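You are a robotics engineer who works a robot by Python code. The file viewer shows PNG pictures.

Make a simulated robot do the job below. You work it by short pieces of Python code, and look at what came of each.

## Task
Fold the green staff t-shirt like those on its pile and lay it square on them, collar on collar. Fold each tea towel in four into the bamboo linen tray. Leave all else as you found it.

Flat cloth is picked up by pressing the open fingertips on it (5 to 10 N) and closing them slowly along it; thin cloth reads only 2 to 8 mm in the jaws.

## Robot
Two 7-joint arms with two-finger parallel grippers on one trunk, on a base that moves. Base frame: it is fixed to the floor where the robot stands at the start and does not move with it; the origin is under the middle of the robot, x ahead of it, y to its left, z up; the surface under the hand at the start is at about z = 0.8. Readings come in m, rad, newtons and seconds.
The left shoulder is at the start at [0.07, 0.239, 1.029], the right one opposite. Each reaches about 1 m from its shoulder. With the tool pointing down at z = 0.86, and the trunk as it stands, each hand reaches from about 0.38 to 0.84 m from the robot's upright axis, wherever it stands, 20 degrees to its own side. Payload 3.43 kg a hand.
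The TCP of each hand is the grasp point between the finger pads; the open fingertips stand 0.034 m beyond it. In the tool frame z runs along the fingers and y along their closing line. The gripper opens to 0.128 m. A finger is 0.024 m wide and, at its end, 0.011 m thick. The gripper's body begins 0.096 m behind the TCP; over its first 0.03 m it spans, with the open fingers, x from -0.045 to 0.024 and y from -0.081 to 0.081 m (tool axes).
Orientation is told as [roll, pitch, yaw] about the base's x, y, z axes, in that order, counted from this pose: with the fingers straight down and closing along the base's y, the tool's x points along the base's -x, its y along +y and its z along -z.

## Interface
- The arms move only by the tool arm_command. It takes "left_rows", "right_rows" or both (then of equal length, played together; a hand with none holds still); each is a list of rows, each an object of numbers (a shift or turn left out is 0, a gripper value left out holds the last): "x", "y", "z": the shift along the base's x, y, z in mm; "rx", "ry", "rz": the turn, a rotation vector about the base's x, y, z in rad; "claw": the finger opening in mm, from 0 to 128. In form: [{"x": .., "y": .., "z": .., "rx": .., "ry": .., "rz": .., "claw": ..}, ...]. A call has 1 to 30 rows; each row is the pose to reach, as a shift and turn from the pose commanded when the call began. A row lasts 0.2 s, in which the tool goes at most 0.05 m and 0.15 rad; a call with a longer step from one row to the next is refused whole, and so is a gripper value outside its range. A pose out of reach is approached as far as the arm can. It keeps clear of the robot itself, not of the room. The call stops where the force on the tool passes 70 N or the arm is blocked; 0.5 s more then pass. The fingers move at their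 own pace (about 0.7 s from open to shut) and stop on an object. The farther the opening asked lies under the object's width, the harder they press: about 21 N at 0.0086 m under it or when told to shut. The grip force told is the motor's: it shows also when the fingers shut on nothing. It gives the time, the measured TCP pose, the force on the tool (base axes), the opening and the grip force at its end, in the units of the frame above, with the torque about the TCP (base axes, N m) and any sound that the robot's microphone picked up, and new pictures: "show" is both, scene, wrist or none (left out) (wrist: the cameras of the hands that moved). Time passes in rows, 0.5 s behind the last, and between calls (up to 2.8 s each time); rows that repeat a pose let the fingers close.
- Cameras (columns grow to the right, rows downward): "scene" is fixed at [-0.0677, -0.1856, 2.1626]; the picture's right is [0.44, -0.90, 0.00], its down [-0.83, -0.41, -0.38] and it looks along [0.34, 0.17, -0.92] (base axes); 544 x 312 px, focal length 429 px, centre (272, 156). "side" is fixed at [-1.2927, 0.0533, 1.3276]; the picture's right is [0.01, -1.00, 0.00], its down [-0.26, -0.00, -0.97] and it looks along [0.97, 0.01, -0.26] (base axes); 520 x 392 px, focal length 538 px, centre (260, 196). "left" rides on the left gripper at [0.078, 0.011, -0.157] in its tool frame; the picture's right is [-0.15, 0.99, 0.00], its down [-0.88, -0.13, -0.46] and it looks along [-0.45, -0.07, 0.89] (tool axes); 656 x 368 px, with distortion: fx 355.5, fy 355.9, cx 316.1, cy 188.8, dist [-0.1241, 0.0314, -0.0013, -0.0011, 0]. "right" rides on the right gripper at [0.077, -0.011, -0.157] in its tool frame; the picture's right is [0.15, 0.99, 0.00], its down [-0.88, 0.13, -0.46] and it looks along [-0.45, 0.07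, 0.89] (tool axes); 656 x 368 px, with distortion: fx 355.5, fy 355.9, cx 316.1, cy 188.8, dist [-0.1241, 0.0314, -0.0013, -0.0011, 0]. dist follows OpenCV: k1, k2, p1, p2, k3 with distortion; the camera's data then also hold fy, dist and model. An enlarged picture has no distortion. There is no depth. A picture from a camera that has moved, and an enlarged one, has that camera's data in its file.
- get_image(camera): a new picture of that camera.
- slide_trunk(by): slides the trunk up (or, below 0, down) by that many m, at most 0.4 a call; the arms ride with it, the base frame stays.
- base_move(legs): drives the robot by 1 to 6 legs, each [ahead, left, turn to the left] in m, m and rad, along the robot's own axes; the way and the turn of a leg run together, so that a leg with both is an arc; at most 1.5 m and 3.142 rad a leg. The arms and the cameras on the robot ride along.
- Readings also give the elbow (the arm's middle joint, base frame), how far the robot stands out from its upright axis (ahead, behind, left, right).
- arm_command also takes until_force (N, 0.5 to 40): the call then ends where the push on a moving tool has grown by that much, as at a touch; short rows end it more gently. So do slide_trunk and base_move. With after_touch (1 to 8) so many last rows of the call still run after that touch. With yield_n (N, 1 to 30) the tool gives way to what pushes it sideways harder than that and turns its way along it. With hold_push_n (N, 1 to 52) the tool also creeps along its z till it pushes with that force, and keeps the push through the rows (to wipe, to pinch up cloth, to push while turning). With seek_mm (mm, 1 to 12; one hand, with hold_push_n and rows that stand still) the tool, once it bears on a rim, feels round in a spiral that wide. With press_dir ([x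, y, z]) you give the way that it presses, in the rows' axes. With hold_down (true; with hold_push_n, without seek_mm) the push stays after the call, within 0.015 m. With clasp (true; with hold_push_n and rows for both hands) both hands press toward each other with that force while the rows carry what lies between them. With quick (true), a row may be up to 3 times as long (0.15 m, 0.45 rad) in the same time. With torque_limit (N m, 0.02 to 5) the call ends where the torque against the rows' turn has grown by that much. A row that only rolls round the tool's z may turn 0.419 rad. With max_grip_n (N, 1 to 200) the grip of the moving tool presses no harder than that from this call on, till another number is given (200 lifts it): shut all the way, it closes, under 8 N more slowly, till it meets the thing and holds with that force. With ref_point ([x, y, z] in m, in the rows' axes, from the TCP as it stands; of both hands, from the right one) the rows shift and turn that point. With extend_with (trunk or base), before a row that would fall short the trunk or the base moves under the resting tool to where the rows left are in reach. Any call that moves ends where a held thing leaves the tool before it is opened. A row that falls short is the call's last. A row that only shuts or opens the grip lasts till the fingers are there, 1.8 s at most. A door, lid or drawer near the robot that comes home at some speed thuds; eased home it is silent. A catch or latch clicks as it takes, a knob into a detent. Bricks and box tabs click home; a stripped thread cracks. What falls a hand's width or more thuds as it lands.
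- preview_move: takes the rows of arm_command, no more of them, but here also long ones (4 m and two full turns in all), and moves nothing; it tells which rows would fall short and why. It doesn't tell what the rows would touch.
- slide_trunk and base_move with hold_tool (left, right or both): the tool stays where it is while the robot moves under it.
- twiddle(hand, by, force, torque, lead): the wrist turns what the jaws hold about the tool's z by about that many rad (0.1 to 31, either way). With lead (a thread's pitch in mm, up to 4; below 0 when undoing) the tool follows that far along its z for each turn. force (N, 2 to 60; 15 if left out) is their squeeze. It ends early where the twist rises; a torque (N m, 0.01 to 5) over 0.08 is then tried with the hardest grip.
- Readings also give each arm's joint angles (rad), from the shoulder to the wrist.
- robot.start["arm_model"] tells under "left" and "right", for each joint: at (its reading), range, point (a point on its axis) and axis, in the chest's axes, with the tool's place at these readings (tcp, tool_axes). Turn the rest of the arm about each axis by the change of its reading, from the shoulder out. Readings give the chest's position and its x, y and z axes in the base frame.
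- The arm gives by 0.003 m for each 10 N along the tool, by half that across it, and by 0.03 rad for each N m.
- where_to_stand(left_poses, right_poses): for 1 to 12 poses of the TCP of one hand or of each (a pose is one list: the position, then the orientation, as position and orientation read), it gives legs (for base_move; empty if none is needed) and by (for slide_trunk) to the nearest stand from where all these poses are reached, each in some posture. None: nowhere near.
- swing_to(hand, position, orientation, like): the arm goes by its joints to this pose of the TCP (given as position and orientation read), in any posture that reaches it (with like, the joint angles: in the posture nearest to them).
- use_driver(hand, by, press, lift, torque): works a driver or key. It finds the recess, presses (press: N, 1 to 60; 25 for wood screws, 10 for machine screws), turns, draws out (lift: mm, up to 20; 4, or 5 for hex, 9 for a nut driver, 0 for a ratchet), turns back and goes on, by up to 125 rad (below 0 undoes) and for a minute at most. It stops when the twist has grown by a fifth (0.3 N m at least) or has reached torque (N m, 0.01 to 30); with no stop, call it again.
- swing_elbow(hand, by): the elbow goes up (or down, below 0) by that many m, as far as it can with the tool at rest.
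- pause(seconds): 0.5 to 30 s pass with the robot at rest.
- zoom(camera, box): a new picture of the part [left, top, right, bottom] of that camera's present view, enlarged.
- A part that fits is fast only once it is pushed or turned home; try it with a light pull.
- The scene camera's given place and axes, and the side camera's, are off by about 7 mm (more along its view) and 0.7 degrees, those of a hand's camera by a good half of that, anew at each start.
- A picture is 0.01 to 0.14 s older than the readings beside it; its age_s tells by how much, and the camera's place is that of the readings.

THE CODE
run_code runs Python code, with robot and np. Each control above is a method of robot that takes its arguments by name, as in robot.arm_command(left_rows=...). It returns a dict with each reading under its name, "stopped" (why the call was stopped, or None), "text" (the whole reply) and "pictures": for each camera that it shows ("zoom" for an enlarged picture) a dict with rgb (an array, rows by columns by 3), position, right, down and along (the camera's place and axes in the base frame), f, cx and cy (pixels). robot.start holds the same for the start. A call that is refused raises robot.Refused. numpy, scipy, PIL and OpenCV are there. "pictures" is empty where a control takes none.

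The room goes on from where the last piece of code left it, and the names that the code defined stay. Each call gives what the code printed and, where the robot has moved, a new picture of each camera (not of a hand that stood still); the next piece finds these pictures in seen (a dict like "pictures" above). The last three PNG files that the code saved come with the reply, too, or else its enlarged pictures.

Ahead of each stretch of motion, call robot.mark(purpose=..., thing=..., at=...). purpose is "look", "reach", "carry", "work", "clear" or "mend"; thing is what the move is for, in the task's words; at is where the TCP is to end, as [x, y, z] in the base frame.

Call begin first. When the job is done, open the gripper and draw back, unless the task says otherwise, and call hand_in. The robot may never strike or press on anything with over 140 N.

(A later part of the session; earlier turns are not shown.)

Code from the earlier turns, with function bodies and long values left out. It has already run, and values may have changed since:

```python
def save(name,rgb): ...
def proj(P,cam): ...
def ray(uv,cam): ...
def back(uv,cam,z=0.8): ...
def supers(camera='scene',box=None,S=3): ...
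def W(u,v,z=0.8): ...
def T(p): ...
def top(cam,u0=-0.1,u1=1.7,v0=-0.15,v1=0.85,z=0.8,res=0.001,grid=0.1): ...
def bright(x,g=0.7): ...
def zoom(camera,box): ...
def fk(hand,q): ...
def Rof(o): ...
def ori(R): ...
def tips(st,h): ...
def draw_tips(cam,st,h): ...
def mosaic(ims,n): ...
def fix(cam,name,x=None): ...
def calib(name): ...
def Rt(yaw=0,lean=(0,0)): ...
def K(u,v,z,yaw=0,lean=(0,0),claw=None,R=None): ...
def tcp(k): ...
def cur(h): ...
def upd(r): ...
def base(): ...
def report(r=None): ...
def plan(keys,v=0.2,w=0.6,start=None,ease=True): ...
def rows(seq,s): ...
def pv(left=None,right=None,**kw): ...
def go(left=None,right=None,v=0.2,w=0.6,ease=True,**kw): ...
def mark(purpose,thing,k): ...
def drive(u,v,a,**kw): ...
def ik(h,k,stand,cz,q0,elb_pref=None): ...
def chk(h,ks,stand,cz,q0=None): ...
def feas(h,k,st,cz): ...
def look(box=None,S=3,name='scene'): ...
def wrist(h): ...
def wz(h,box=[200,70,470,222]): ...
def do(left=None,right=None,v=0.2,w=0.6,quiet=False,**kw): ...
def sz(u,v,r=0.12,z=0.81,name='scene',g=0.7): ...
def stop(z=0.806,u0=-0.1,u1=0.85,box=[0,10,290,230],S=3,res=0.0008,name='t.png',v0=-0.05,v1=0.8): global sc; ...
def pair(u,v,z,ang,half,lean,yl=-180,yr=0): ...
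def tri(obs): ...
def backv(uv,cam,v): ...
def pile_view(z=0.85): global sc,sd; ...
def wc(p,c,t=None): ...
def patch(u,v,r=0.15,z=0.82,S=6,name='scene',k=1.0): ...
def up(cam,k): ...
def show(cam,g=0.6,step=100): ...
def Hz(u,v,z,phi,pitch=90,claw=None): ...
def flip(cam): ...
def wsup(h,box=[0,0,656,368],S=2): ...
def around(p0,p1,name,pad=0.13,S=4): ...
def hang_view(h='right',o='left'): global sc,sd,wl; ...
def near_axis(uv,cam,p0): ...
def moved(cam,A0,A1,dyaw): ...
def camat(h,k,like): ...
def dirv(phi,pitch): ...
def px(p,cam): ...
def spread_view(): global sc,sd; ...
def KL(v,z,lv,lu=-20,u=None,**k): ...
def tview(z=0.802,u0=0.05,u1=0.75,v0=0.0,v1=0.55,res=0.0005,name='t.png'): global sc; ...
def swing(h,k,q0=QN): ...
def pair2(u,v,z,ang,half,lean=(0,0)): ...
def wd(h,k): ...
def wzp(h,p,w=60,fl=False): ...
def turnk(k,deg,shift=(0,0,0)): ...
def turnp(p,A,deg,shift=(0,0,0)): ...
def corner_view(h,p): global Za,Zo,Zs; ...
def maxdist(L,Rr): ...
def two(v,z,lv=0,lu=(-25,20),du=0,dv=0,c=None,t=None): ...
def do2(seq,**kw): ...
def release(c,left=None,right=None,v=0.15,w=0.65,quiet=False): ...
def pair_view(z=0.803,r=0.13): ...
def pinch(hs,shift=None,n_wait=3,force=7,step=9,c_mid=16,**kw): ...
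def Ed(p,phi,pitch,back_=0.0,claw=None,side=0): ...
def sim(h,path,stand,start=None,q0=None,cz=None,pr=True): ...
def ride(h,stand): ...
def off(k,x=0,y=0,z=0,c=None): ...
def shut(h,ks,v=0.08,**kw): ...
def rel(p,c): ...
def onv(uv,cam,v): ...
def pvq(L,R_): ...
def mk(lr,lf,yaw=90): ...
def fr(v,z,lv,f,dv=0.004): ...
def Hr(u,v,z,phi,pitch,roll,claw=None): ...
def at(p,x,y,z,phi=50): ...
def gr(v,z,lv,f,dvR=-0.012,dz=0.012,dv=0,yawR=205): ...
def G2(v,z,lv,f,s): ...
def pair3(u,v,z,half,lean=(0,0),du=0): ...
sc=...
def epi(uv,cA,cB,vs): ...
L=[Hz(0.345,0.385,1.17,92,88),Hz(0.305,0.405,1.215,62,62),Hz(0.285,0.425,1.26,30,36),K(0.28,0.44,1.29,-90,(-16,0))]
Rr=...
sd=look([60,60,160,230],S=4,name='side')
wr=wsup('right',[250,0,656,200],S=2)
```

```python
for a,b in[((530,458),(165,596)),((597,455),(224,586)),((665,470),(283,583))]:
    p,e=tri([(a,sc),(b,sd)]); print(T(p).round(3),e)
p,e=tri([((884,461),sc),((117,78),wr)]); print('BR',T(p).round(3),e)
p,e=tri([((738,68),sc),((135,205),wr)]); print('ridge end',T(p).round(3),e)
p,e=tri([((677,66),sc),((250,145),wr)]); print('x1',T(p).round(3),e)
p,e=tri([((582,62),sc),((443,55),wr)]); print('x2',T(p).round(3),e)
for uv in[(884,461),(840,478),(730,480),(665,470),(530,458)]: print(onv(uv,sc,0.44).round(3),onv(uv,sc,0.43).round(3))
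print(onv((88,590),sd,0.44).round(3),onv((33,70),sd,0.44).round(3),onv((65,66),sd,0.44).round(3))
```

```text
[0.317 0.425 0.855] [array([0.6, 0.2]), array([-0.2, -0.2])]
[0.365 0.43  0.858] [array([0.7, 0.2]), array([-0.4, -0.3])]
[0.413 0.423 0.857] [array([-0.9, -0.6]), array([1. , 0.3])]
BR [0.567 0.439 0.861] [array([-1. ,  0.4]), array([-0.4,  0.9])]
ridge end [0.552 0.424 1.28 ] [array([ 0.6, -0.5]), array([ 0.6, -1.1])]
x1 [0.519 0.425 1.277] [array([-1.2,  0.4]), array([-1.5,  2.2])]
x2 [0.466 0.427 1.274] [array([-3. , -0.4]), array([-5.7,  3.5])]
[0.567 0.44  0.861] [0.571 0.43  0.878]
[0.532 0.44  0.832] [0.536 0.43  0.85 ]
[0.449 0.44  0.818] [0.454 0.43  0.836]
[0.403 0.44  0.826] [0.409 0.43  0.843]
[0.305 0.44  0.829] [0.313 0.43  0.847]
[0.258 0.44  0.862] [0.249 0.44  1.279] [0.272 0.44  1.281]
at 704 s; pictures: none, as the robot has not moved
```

```python
def PO(v,z,dv=0.018,dz=-0.003,ll=(-16,0),lr=(0,-3),yaw=325,du=0.0):
    return K(0.275+du,v,z,-90,ll),K(0.567+du,v+dv,z+dz,yaw,lr)
lay=[PO(0.432,1.255),PO(0.405,1.22),PO(0.35,1.168),PO(0.27,1.09),PO(0.19,1.012,lr=(0,0)),PO(0.118,0.942,lr=(3,3),ll=(-16,3))]
L=[a for a,b in lay]; Rr=[b for a,b in lay]
fold=[PO(0.145,0.934,lr=(3,3),ll=(-16,3)),PO(0.21,0.934),PO(0.277,0.899,dv=0.024),PO(0.335,0.852,dv=0.03),PO(0.375,0.822,dv=0.032)]
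q=sim('left',L+[a for a,b in fold],base()); q=sim('right',Rr+[b for a,b in fold],base())
pv(L+[a for a,b in fold],Rr+[b for a,b in fold])
```

```text
(np.float64(0.4239551905605121), np.float64(-0.301935483335099), np.float64(0.27205092404919223)) n 21 err 0.000 dq 0.17 |q6|min 1.19 elbow u -0.12..0.04 zmin 1.17 end [ 0.99  0.46 -1.3   1.15  1.34 -1.19 -0.98]
(np.float64(0.4239551905605121), np.float64(-0.301935483335099), np.float64(0.27205092404919223)) n 21 err 0.000 dq 0.18 |q6|min 1.13 elbow u 0.77..0.91 zmin 1.23 end [ 1.21  0.31 -1.74  1.05 -1.78  1.13 -1.71]
21 rows: every row is in reach
at 704 s; pictures: scene, side
```

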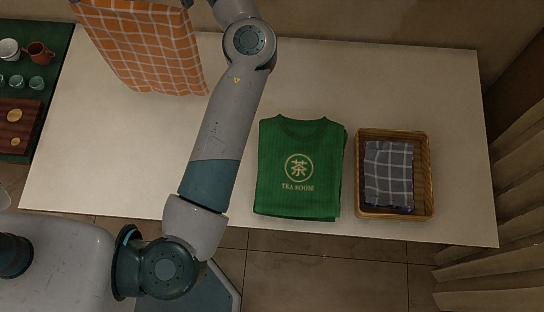

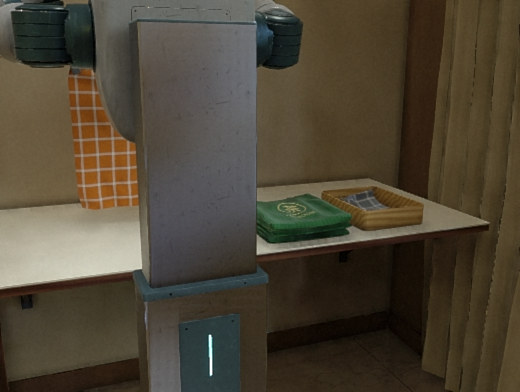

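```python
import linecache
names=[k for k in linecache.cache if k.startswith('code')]
print(len(names),names[-5:])
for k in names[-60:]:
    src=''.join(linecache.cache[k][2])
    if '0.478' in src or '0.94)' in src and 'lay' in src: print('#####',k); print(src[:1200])
```

```text
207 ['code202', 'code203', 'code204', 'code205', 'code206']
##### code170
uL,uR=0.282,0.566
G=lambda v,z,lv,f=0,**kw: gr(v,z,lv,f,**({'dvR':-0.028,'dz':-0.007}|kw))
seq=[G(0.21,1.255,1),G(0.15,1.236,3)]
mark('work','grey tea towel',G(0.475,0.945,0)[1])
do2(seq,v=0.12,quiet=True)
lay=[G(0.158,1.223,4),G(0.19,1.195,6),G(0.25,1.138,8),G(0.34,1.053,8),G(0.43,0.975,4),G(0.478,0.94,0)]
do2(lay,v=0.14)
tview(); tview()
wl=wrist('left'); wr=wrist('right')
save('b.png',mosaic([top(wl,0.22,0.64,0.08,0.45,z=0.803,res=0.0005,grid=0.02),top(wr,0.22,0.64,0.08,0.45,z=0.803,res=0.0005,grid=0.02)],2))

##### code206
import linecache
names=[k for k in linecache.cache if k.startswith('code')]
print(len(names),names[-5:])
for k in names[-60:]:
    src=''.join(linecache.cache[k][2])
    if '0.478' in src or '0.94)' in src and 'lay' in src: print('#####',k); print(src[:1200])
at 704 s; pictures: none, as the robot has not moved
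```

```python
lay=[PO(0.433,1.25),PO(0.40,1.218),PO(0.34,1.161),PO(0.25,1.076),PO(0.16,0.994,lr=(0,0)),PO(0.115,0.957,lr=(3,3),ll=(-16,3))]
mark('work','orange tea towel',lay[-1][1])
r=do2(lay,v=0.14)
tview(u0=0.15,u1=0.75,v0=0.02,v1=0.52); tview(u0=0.15,u1=0.75,v0=0.02,v1=0.52)
wl=wrist('left'); wr=wrist('right')
save('b.png',mosaic([top(wl,0.22,0.64,0.08,0.48,z=0.803,res=0.0005,grid=0.02),top(wr,0.22,0.64,0.08,0.48,z=0.803,res=0.0005,grid=0.02)],2))
```

```text
18 rows: every row is in reach
  > left joints allow a turn about the tool's z of: [2.793, -3.316]
  > right joints allow a turn about the tool's z of: [4.189, -2.094]
left tip [0.2752 0.1135 0.9575] zdir [ 0.28 -0.06 -0.96] ydir [ 0.01  1.   -0.06] gap 0.002 grip 20.7 F [-0.6  0.4 -0.3] elb [-0.12  0.02  1.21] q [ 0.95  0.87 -1.32  2.27  1.25 -1.37 -0.25]
right tip [0.5666 0.1331 0.9541] zdir [-0.05 -0.05 -1.  ] ydir [-0.82  0.57  0.01] gap 0.0022 grip 21.1 F [-1.8 -0.2  0.1] elb [0.91 0.11 1.29] q [ 1.35  0.69 -1.78  2.2  -1.87  1.35 -0.98]
base [ 0.424 -0.302  0.272] chest z 1.3767 t 708.6
at 709 s; pictures: scene, right, left, side, t.png, b.png
```

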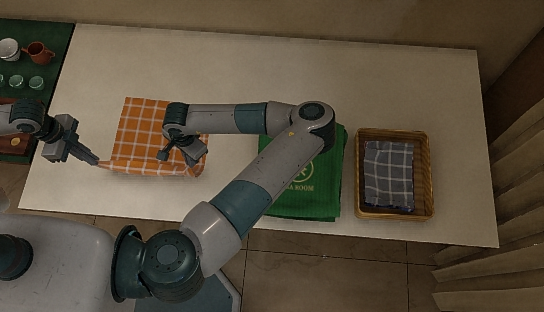

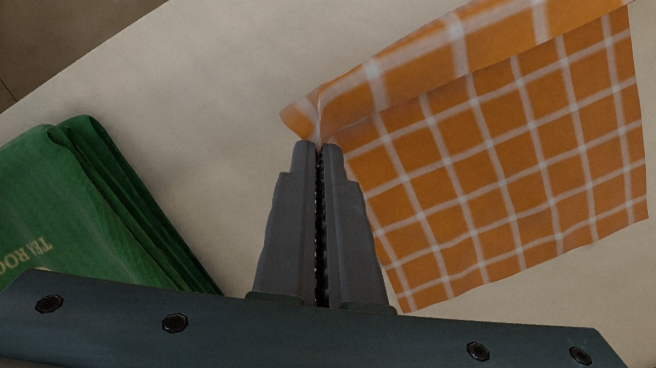

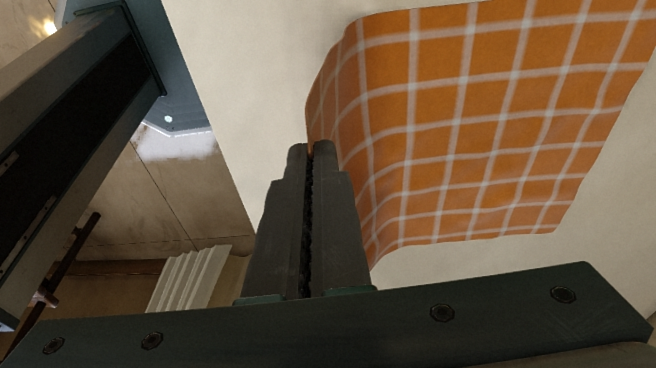

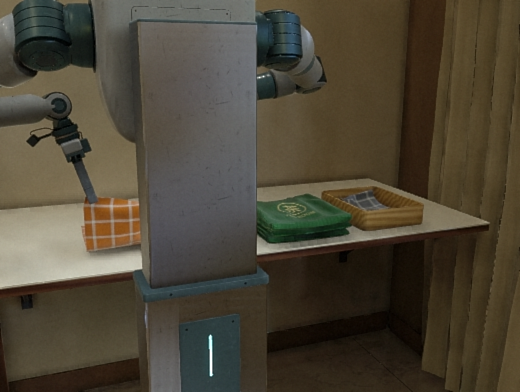

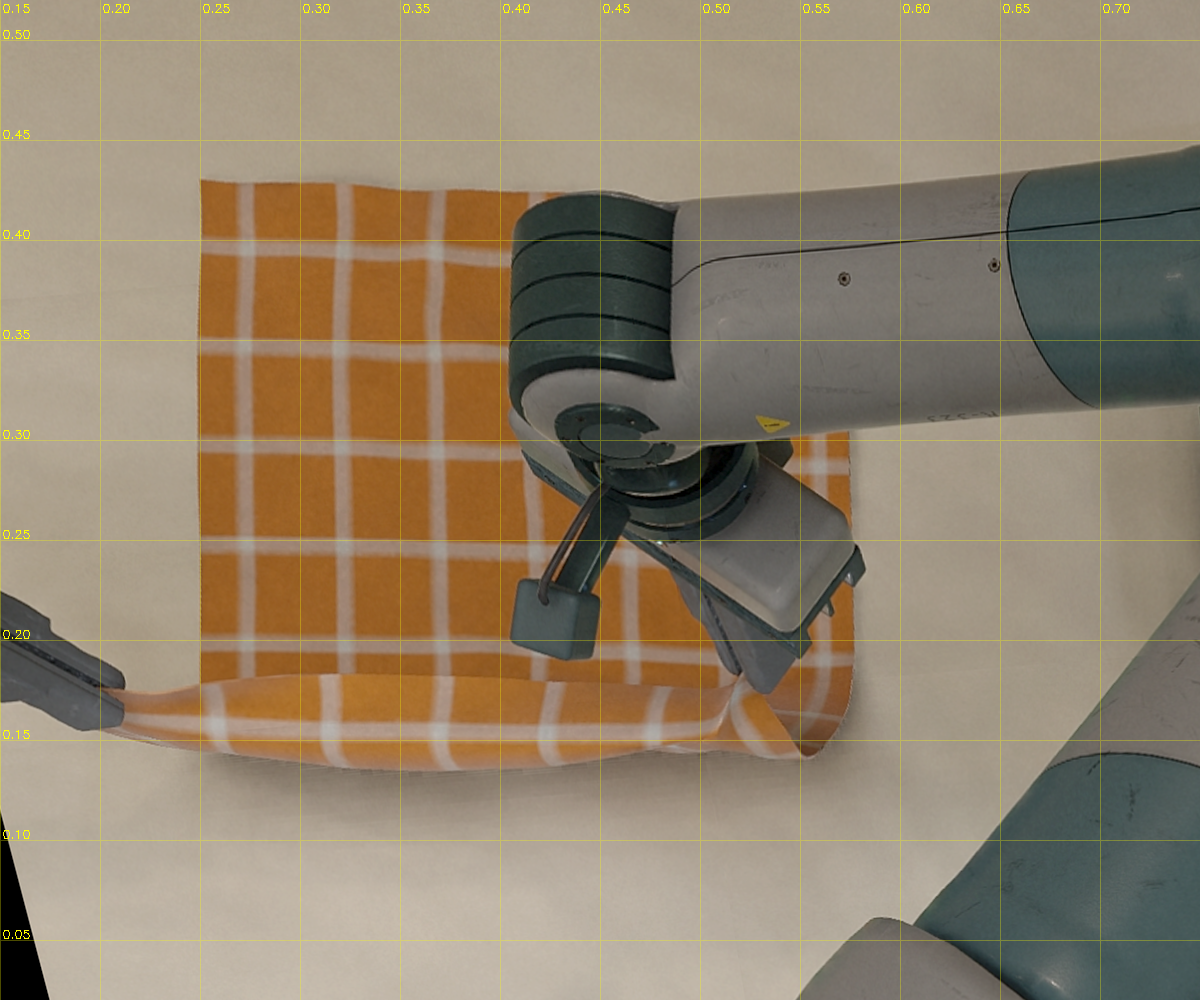

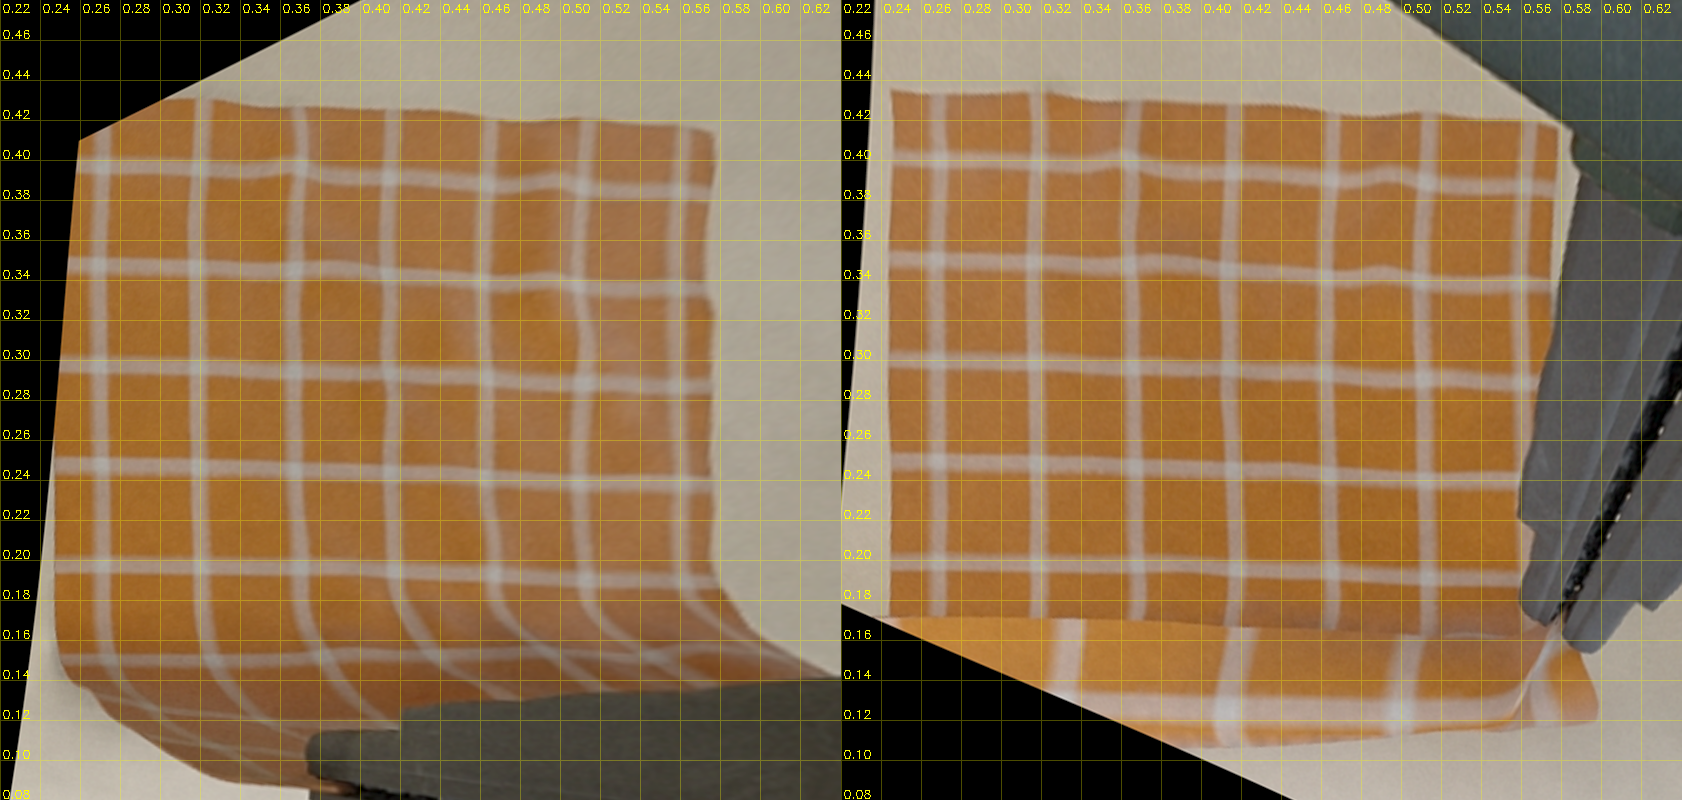

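```python
fold=[PO(0.15,0.946,lr=(2,2),ll=(-16,2)),PO(0.21,0.937,lr=(0,0)),PO(0.275,0.90,du=-0.001),PO(0.333,0.852,dv=0.017,du=-0.002),PO(0.370,0.825,dv=0.016,du=-0.002)]
mark('work','orange tea towel',fold[-1][1])
r=do2(fold,v=0.13)
def fview(u0=0.2,u1=0.64,v0=0.14,v1=0.48):
    global wl,wr
    tview(u0=0.18,u1=0.68,v0=0.12,v1=0.50,res=0.0004); tview(u0=0.18,u1=0.68,v0=0.12,v1=0.50,res=0.0004)
    wl=wsup('left',S=2); wr=wsup('right',S=2)
    save('b.png',mosaic([top(wl,u0,u1,v0,v1,z=0.804,res=0.00045,grid=0.02),top(wr,u0,u1,v0,v1,z=0.804,res=0.00045,grid=0.02)],2))
fview()
```

```text
13 rows: every row is in reach
  > left joints allow a turn about the tool's z of: [2.094, -4.014]
  > right joints allow a turn about the tool's z of: [5.061, -1.396]
left tip [0.2737 0.3705 0.8242] zdir [ 0.27  0.   -0.96] ydir [-0.  1.  0.] gap 0.002 grip 20.9 F [-1.4 -0.4 -0.1] elb [0.01 0.1  1.17] q [ 0.99  0.5  -1.32  1.24  1.32 -1.19 -0.92]
right tip [0.5657 0.3854 0.8222] zdir [-0.    0.05 -1.  ] ydir [-0.82  0.57  0.03] gap 0.0022 grip 20.8 F [-2.  -0.8  0.7] elb [0.79 0.15 1.23] q [ 1.23  0.38 -1.77  1.22 -1.82  1.13 -1.59]
base [ 0.424 -0.302  0.272] chest z 1.3771 t 712.0
at 712 s; pictures: scene, right, left, side, t.png, b.png
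```

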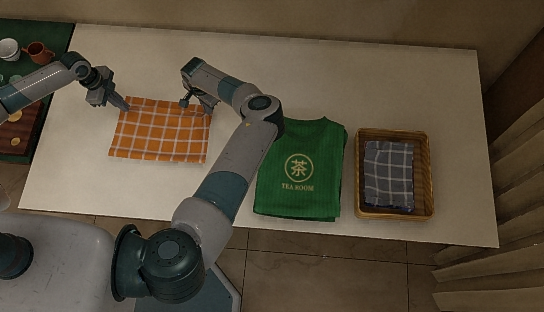

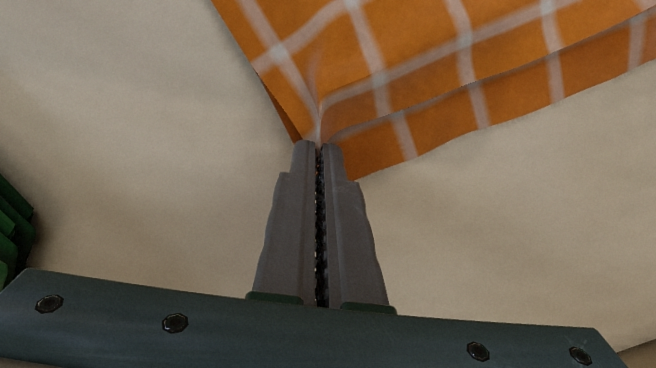

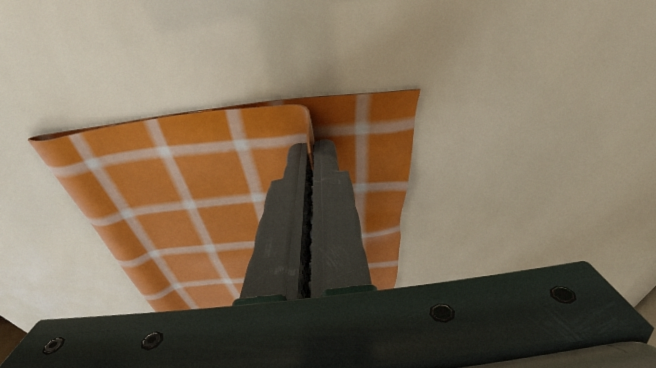

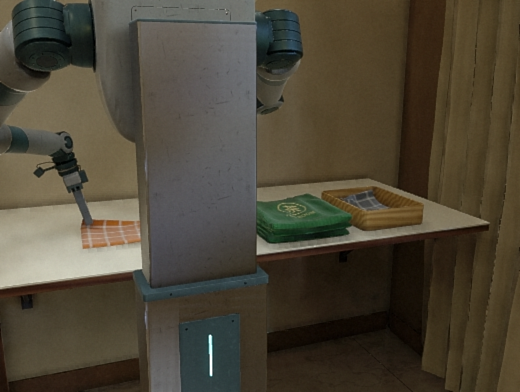

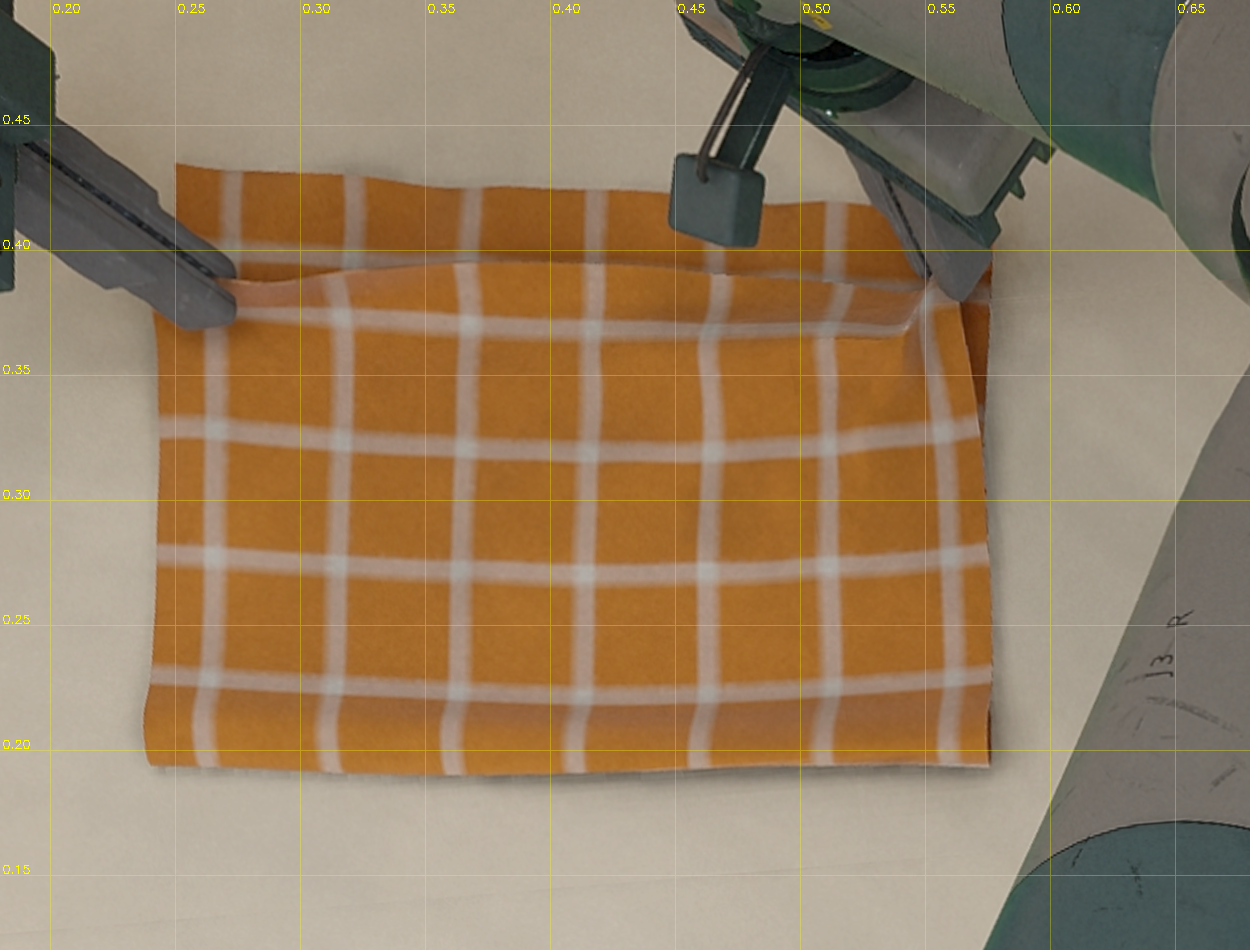

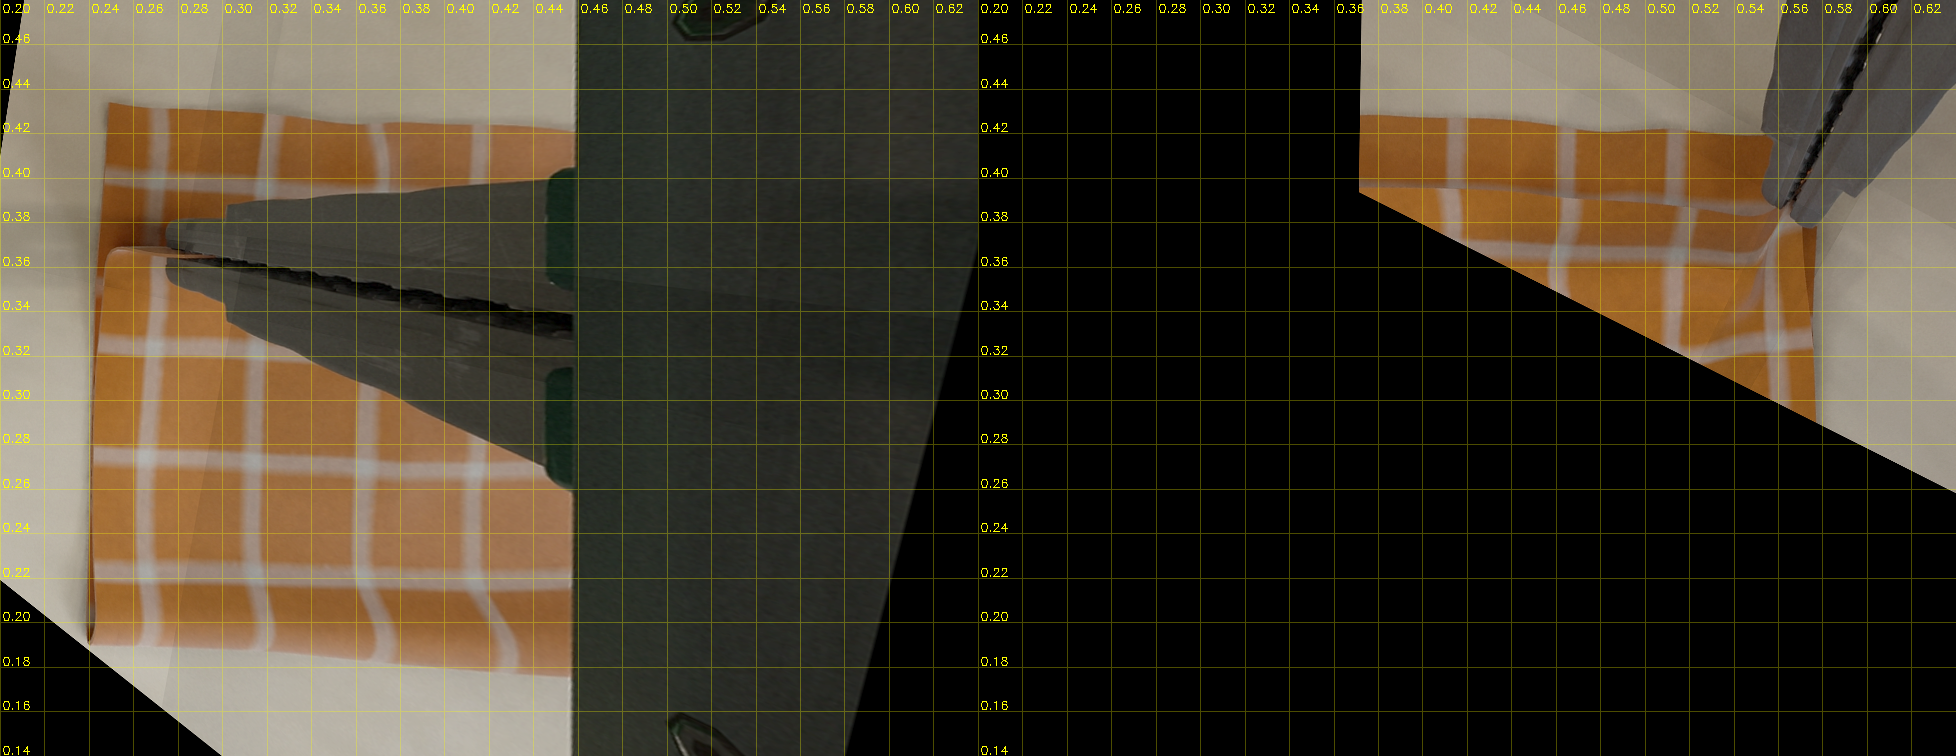

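```python
r=do([K(0.274,0.388,0.823,-90,(-16,0))],[K(0.567,0.3925,0.821,325,(0,-3))],v=0.05)
fview()
```

```text
3 rows: every row is in reach
  > left joints allow a turn about the tool's z of: [1.92, -4.014]
  > right joints allow a turn about the tool's z of: [5.061, -1.396]
left tip [0.2742 0.3874 0.8229] zdir [ 0.28  0.   -0.96] ydir [-0.  1.  0.] gap 0.002 grip 21.1 F [-1.   0.3 -0.3] elb [0.02 0.11 1.17] q [ 1.    0.46 -1.31  1.15  1.34 -1.19 -0.98]
right tip [0.5665 0.3927 0.8205] zdir [-0.    0.05 -1.  ] ydir [-0.82  0.57  0.03] gap 0.0022 grip 21.0 F [-1.8 -0.6  0.4] elb [0.79 0.16 1.23] q [ 1.23  0.36 -1.76  1.18 -1.81  1.12 -1.62]
base [ 0.424 -0.302  0.272] chest z 1.3771 t 713.5
at 714 s; pictures: scene, right, left, side, t.png, b.png
```

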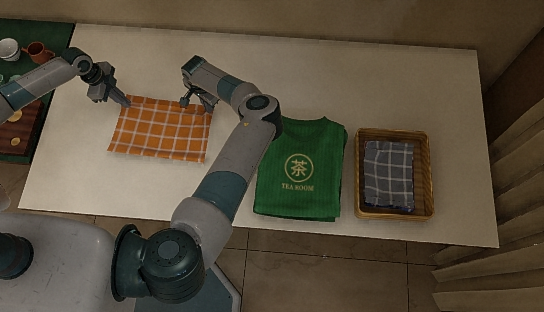

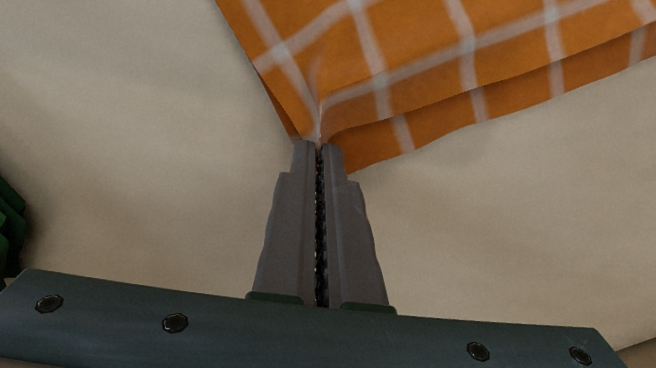

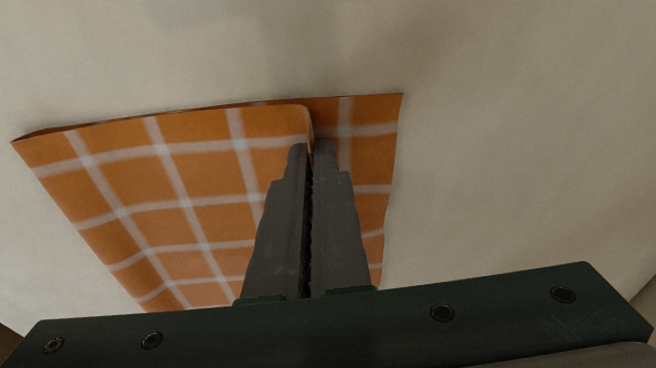

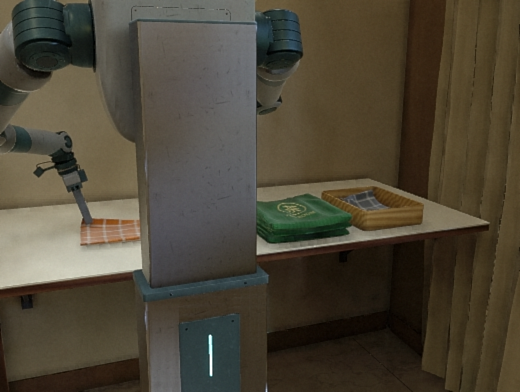

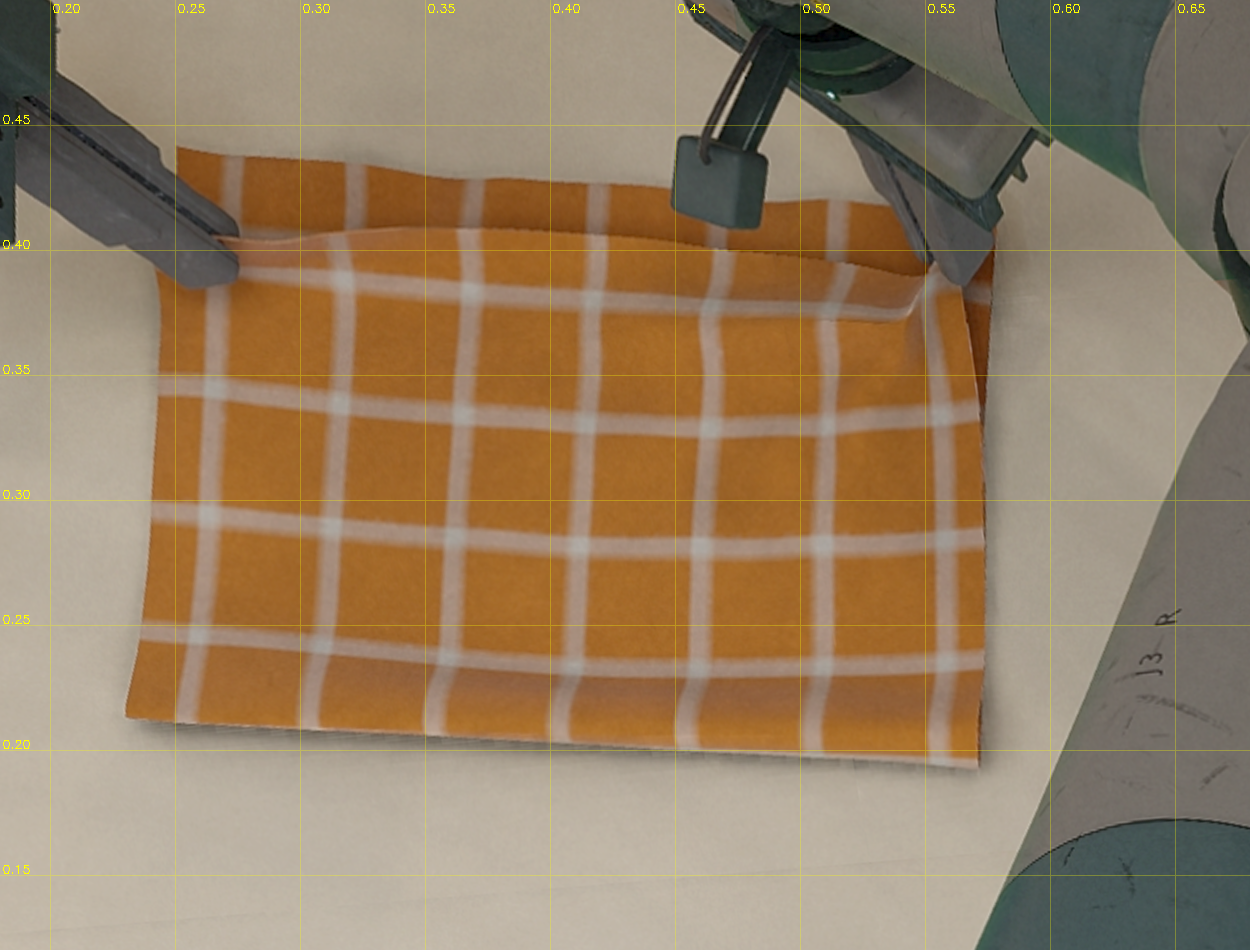

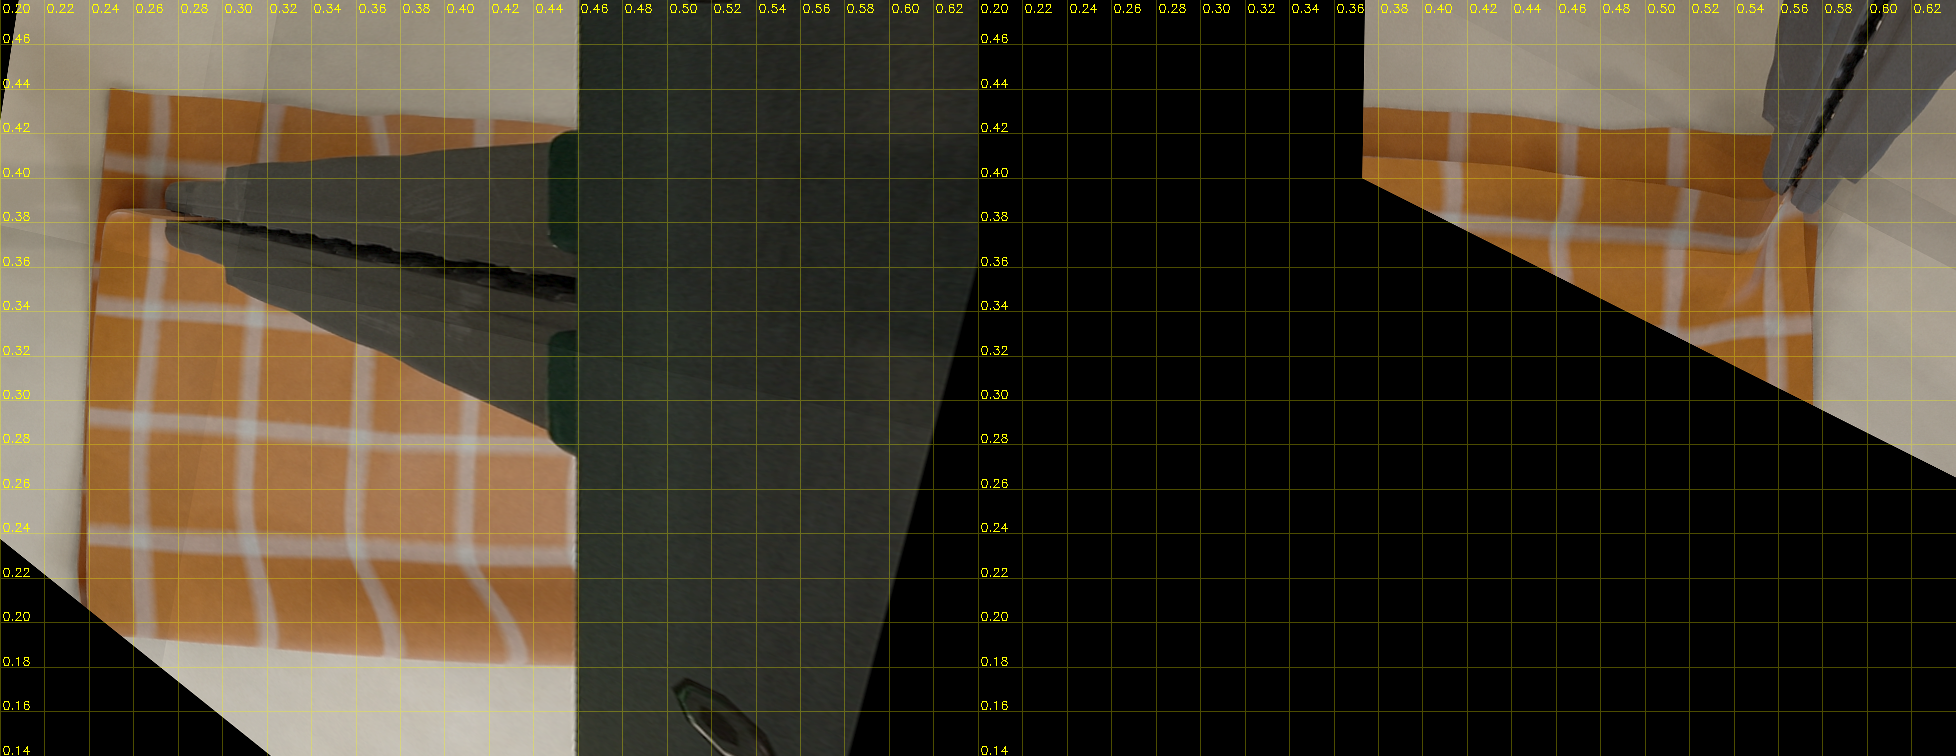

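```python
L=[K(0.276,0.386,0.855,-90,(-16,0)),K(0.277,0.379,0.893,-90,(-16,0)),K(0.277,0.392,0.858,-90,(-16,0)),K(0.277,0.397,0.824,-90,(-16,0))]
Rr=[K(0.567,0.391,0.835,325,(0,-3)),K(0.567,0.388,0.853,325,(0,-3)),K(0.568,0.391,0.837,325,(0,-3)),K(0.569,0.3925,0.821,325,(0,-3))]
print(maxdist(L,Rr))
r=do(L,Rr,v=0.09)
fview()
```

```text
0.29252646791213227
9 rows: every row is in reach
  > left joints allow a turn about the tool's z of: [1.92, -4.712]
  > right joints allow a turn about the tool's z of: [5.061, -1.396]
left tip [0.2768 0.3974 0.8245] zdir [ 0.28 -0.   -0.96] ydir [ 0.  1. -0.] gap 0.002 grip 21.3 F [-0.7  0.3  0.5] elb [0.03 0.11 1.17] q [ 1.02  0.44 -1.3   1.09  1.36 -1.2  -1.01]
right tip [0.5695 0.3927 0.8214] zdir [ 0.01  0.05 -1.  ] ydir [-0.82  0.57  0.03] gap 0.0022 grip 20.9 F [-2.  -0.2  0.5] elb [0.79 0.16 1.23] q [ 1.23  0.36 -1.77  1.18 -1.82  1.13 -1.61]
base [ 0.424 -0.302  0.272] chest z 1.3763 t 716.0
at 716 s; pictures: scene, left, side, t.png, b.png
```

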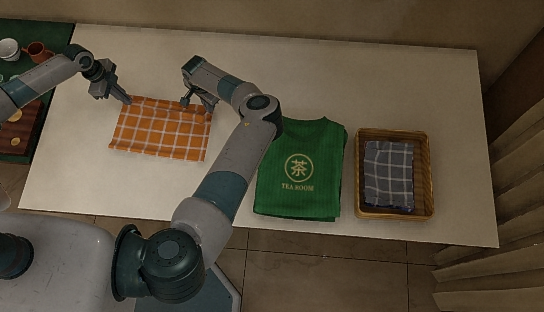

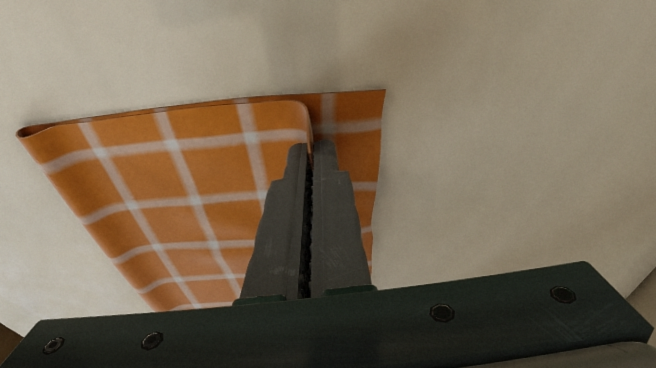

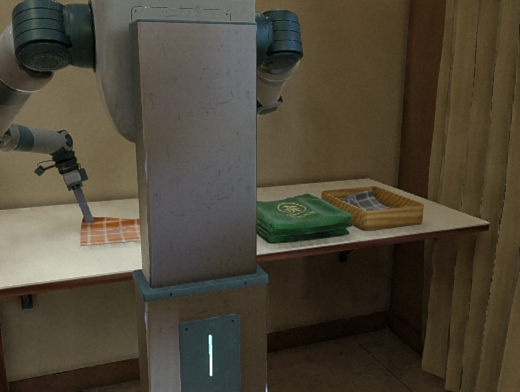

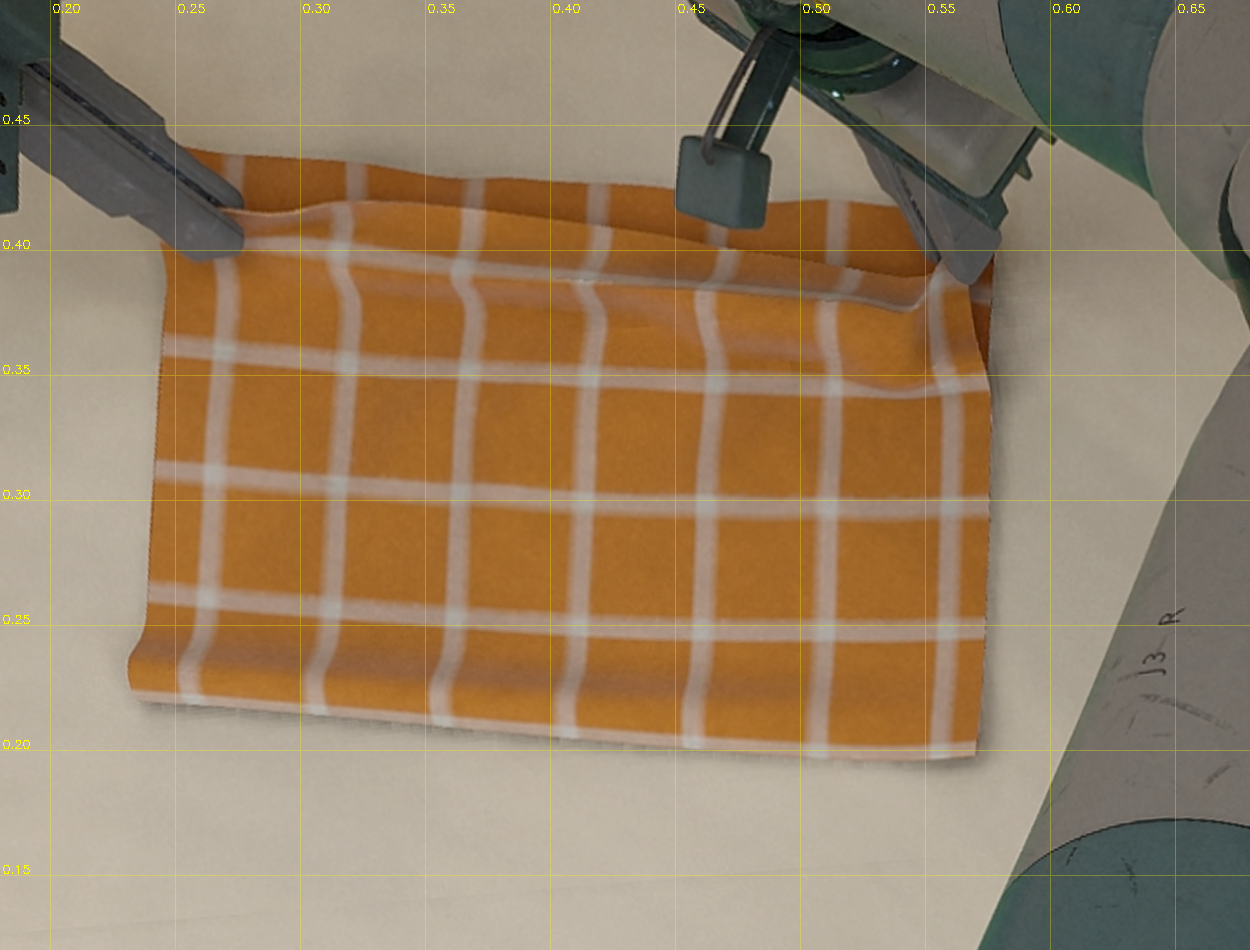

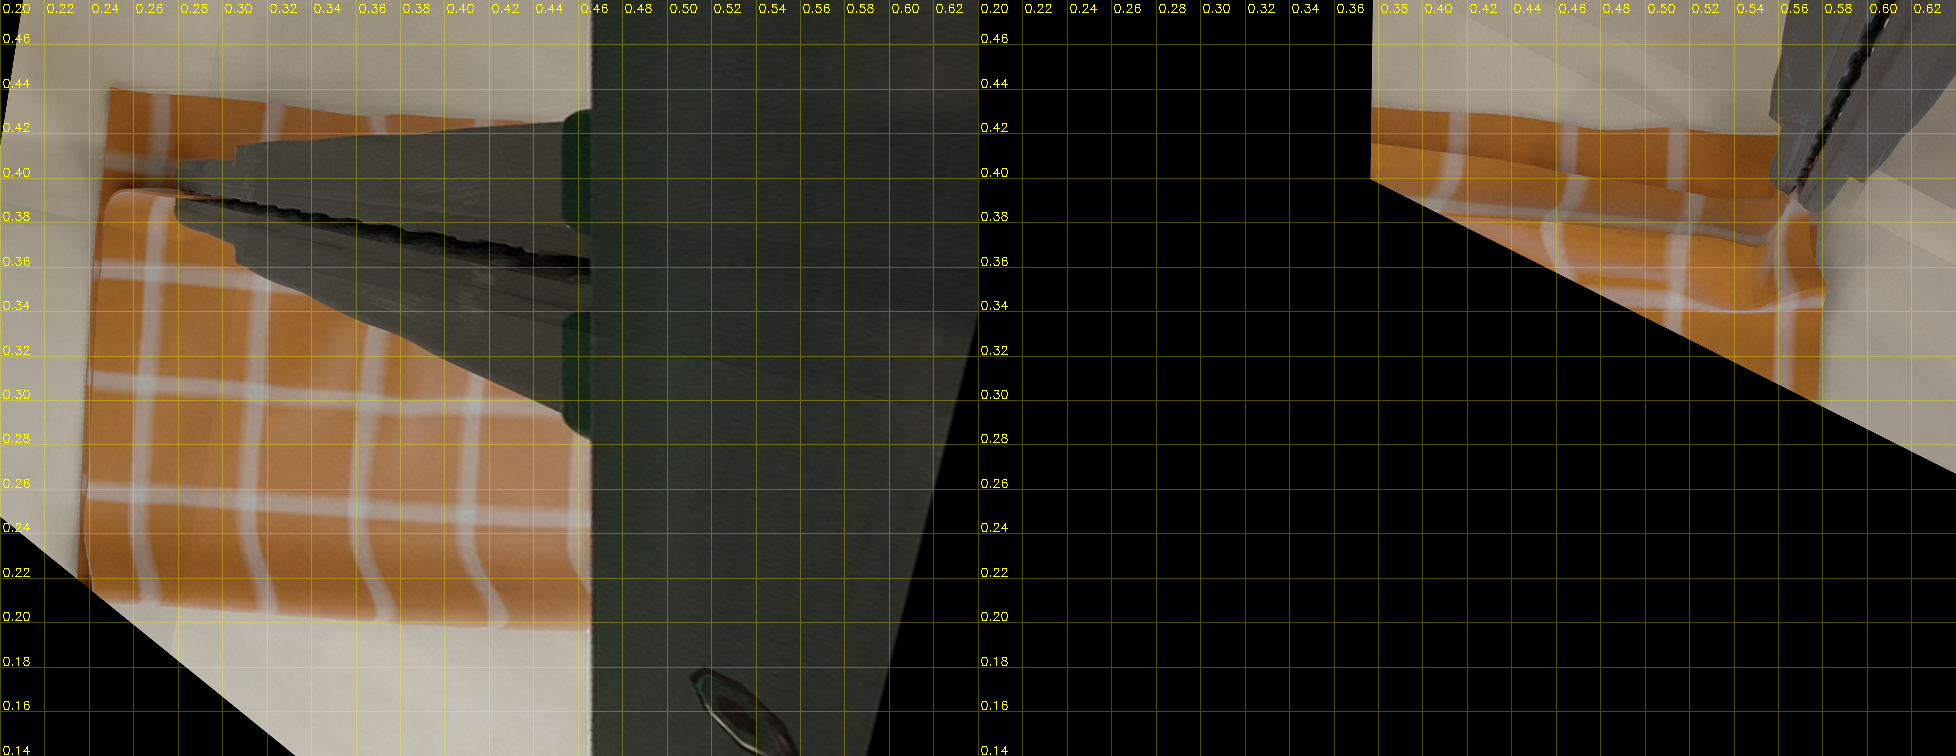

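```python
def PO2(vl,vr,z,du=0.0,ll=(-16,0),lr=(0,-3)):
    return K(0.276+du,vl,z,-90,ll),K(0.568+du,vr,z-0.003,325,lr)
backp=[PO2(0.35,0.35,0.86,-0.002),PO2(0.28,0.285,0.91,-0.005),PO2(0.205,0.21,0.945,-0.008,lr=(0,0)),PO2(0.130,0.136,0.957,-0.011,(-16,3),(3,3))]
fold=[PO2(0.165,0.168,0.946,-0.009,(-16,2),(2,2)),PO2(0.225,0.228,0.935,-0.007,lr=(0,0)),PO2(0.292,0.293,0.896,-0.005),PO2(0.352,0.350,0.849,-0.002),PO2(0.391,0.388,0.825,-0.001)]
mark('mend','orange tea towel',fold[-1][1])
do2(backp,v=0.16,quiet=True)
r=do2(fold,v=0.13)
fview()
```

```text
11 rows: every row is in reach
13 rows: every row is in reach
  > left joints allow a turn about the tool's z of: [1.92, -4.014]
  > right joints allow a turn about the tool's z of: [5.061, -1.396]
left tip [0.2749 0.3908 0.8241] zdir [ 0.28 -0.   -0.96] ydir [0. 1. 0.] gap 0.002 grip 21.1 F [-0.7 -0.2  0. ] elb [0.02 0.11 1.17] q [ 1.01  0.46 -1.31  1.13  1.36 -1.19 -0.99]
right tip [0.5677 0.3876 0.8218] zdir [ 0.    0.05 -1.  ] ydir [-0.82  0.58  0.03] gap 0.0022 grip 20.6 F [-2.  -0.6  0.4] elb [0.79 0.16 1.24] q [ 1.24  0.37 -1.78  1.21 -1.81  1.12 -1.6 ]
base [ 0.424 -0.302  0.272] chest z 1.377 t 722.7
at 723 s; pictures: scene, right, left, side, t.png, b.png
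```

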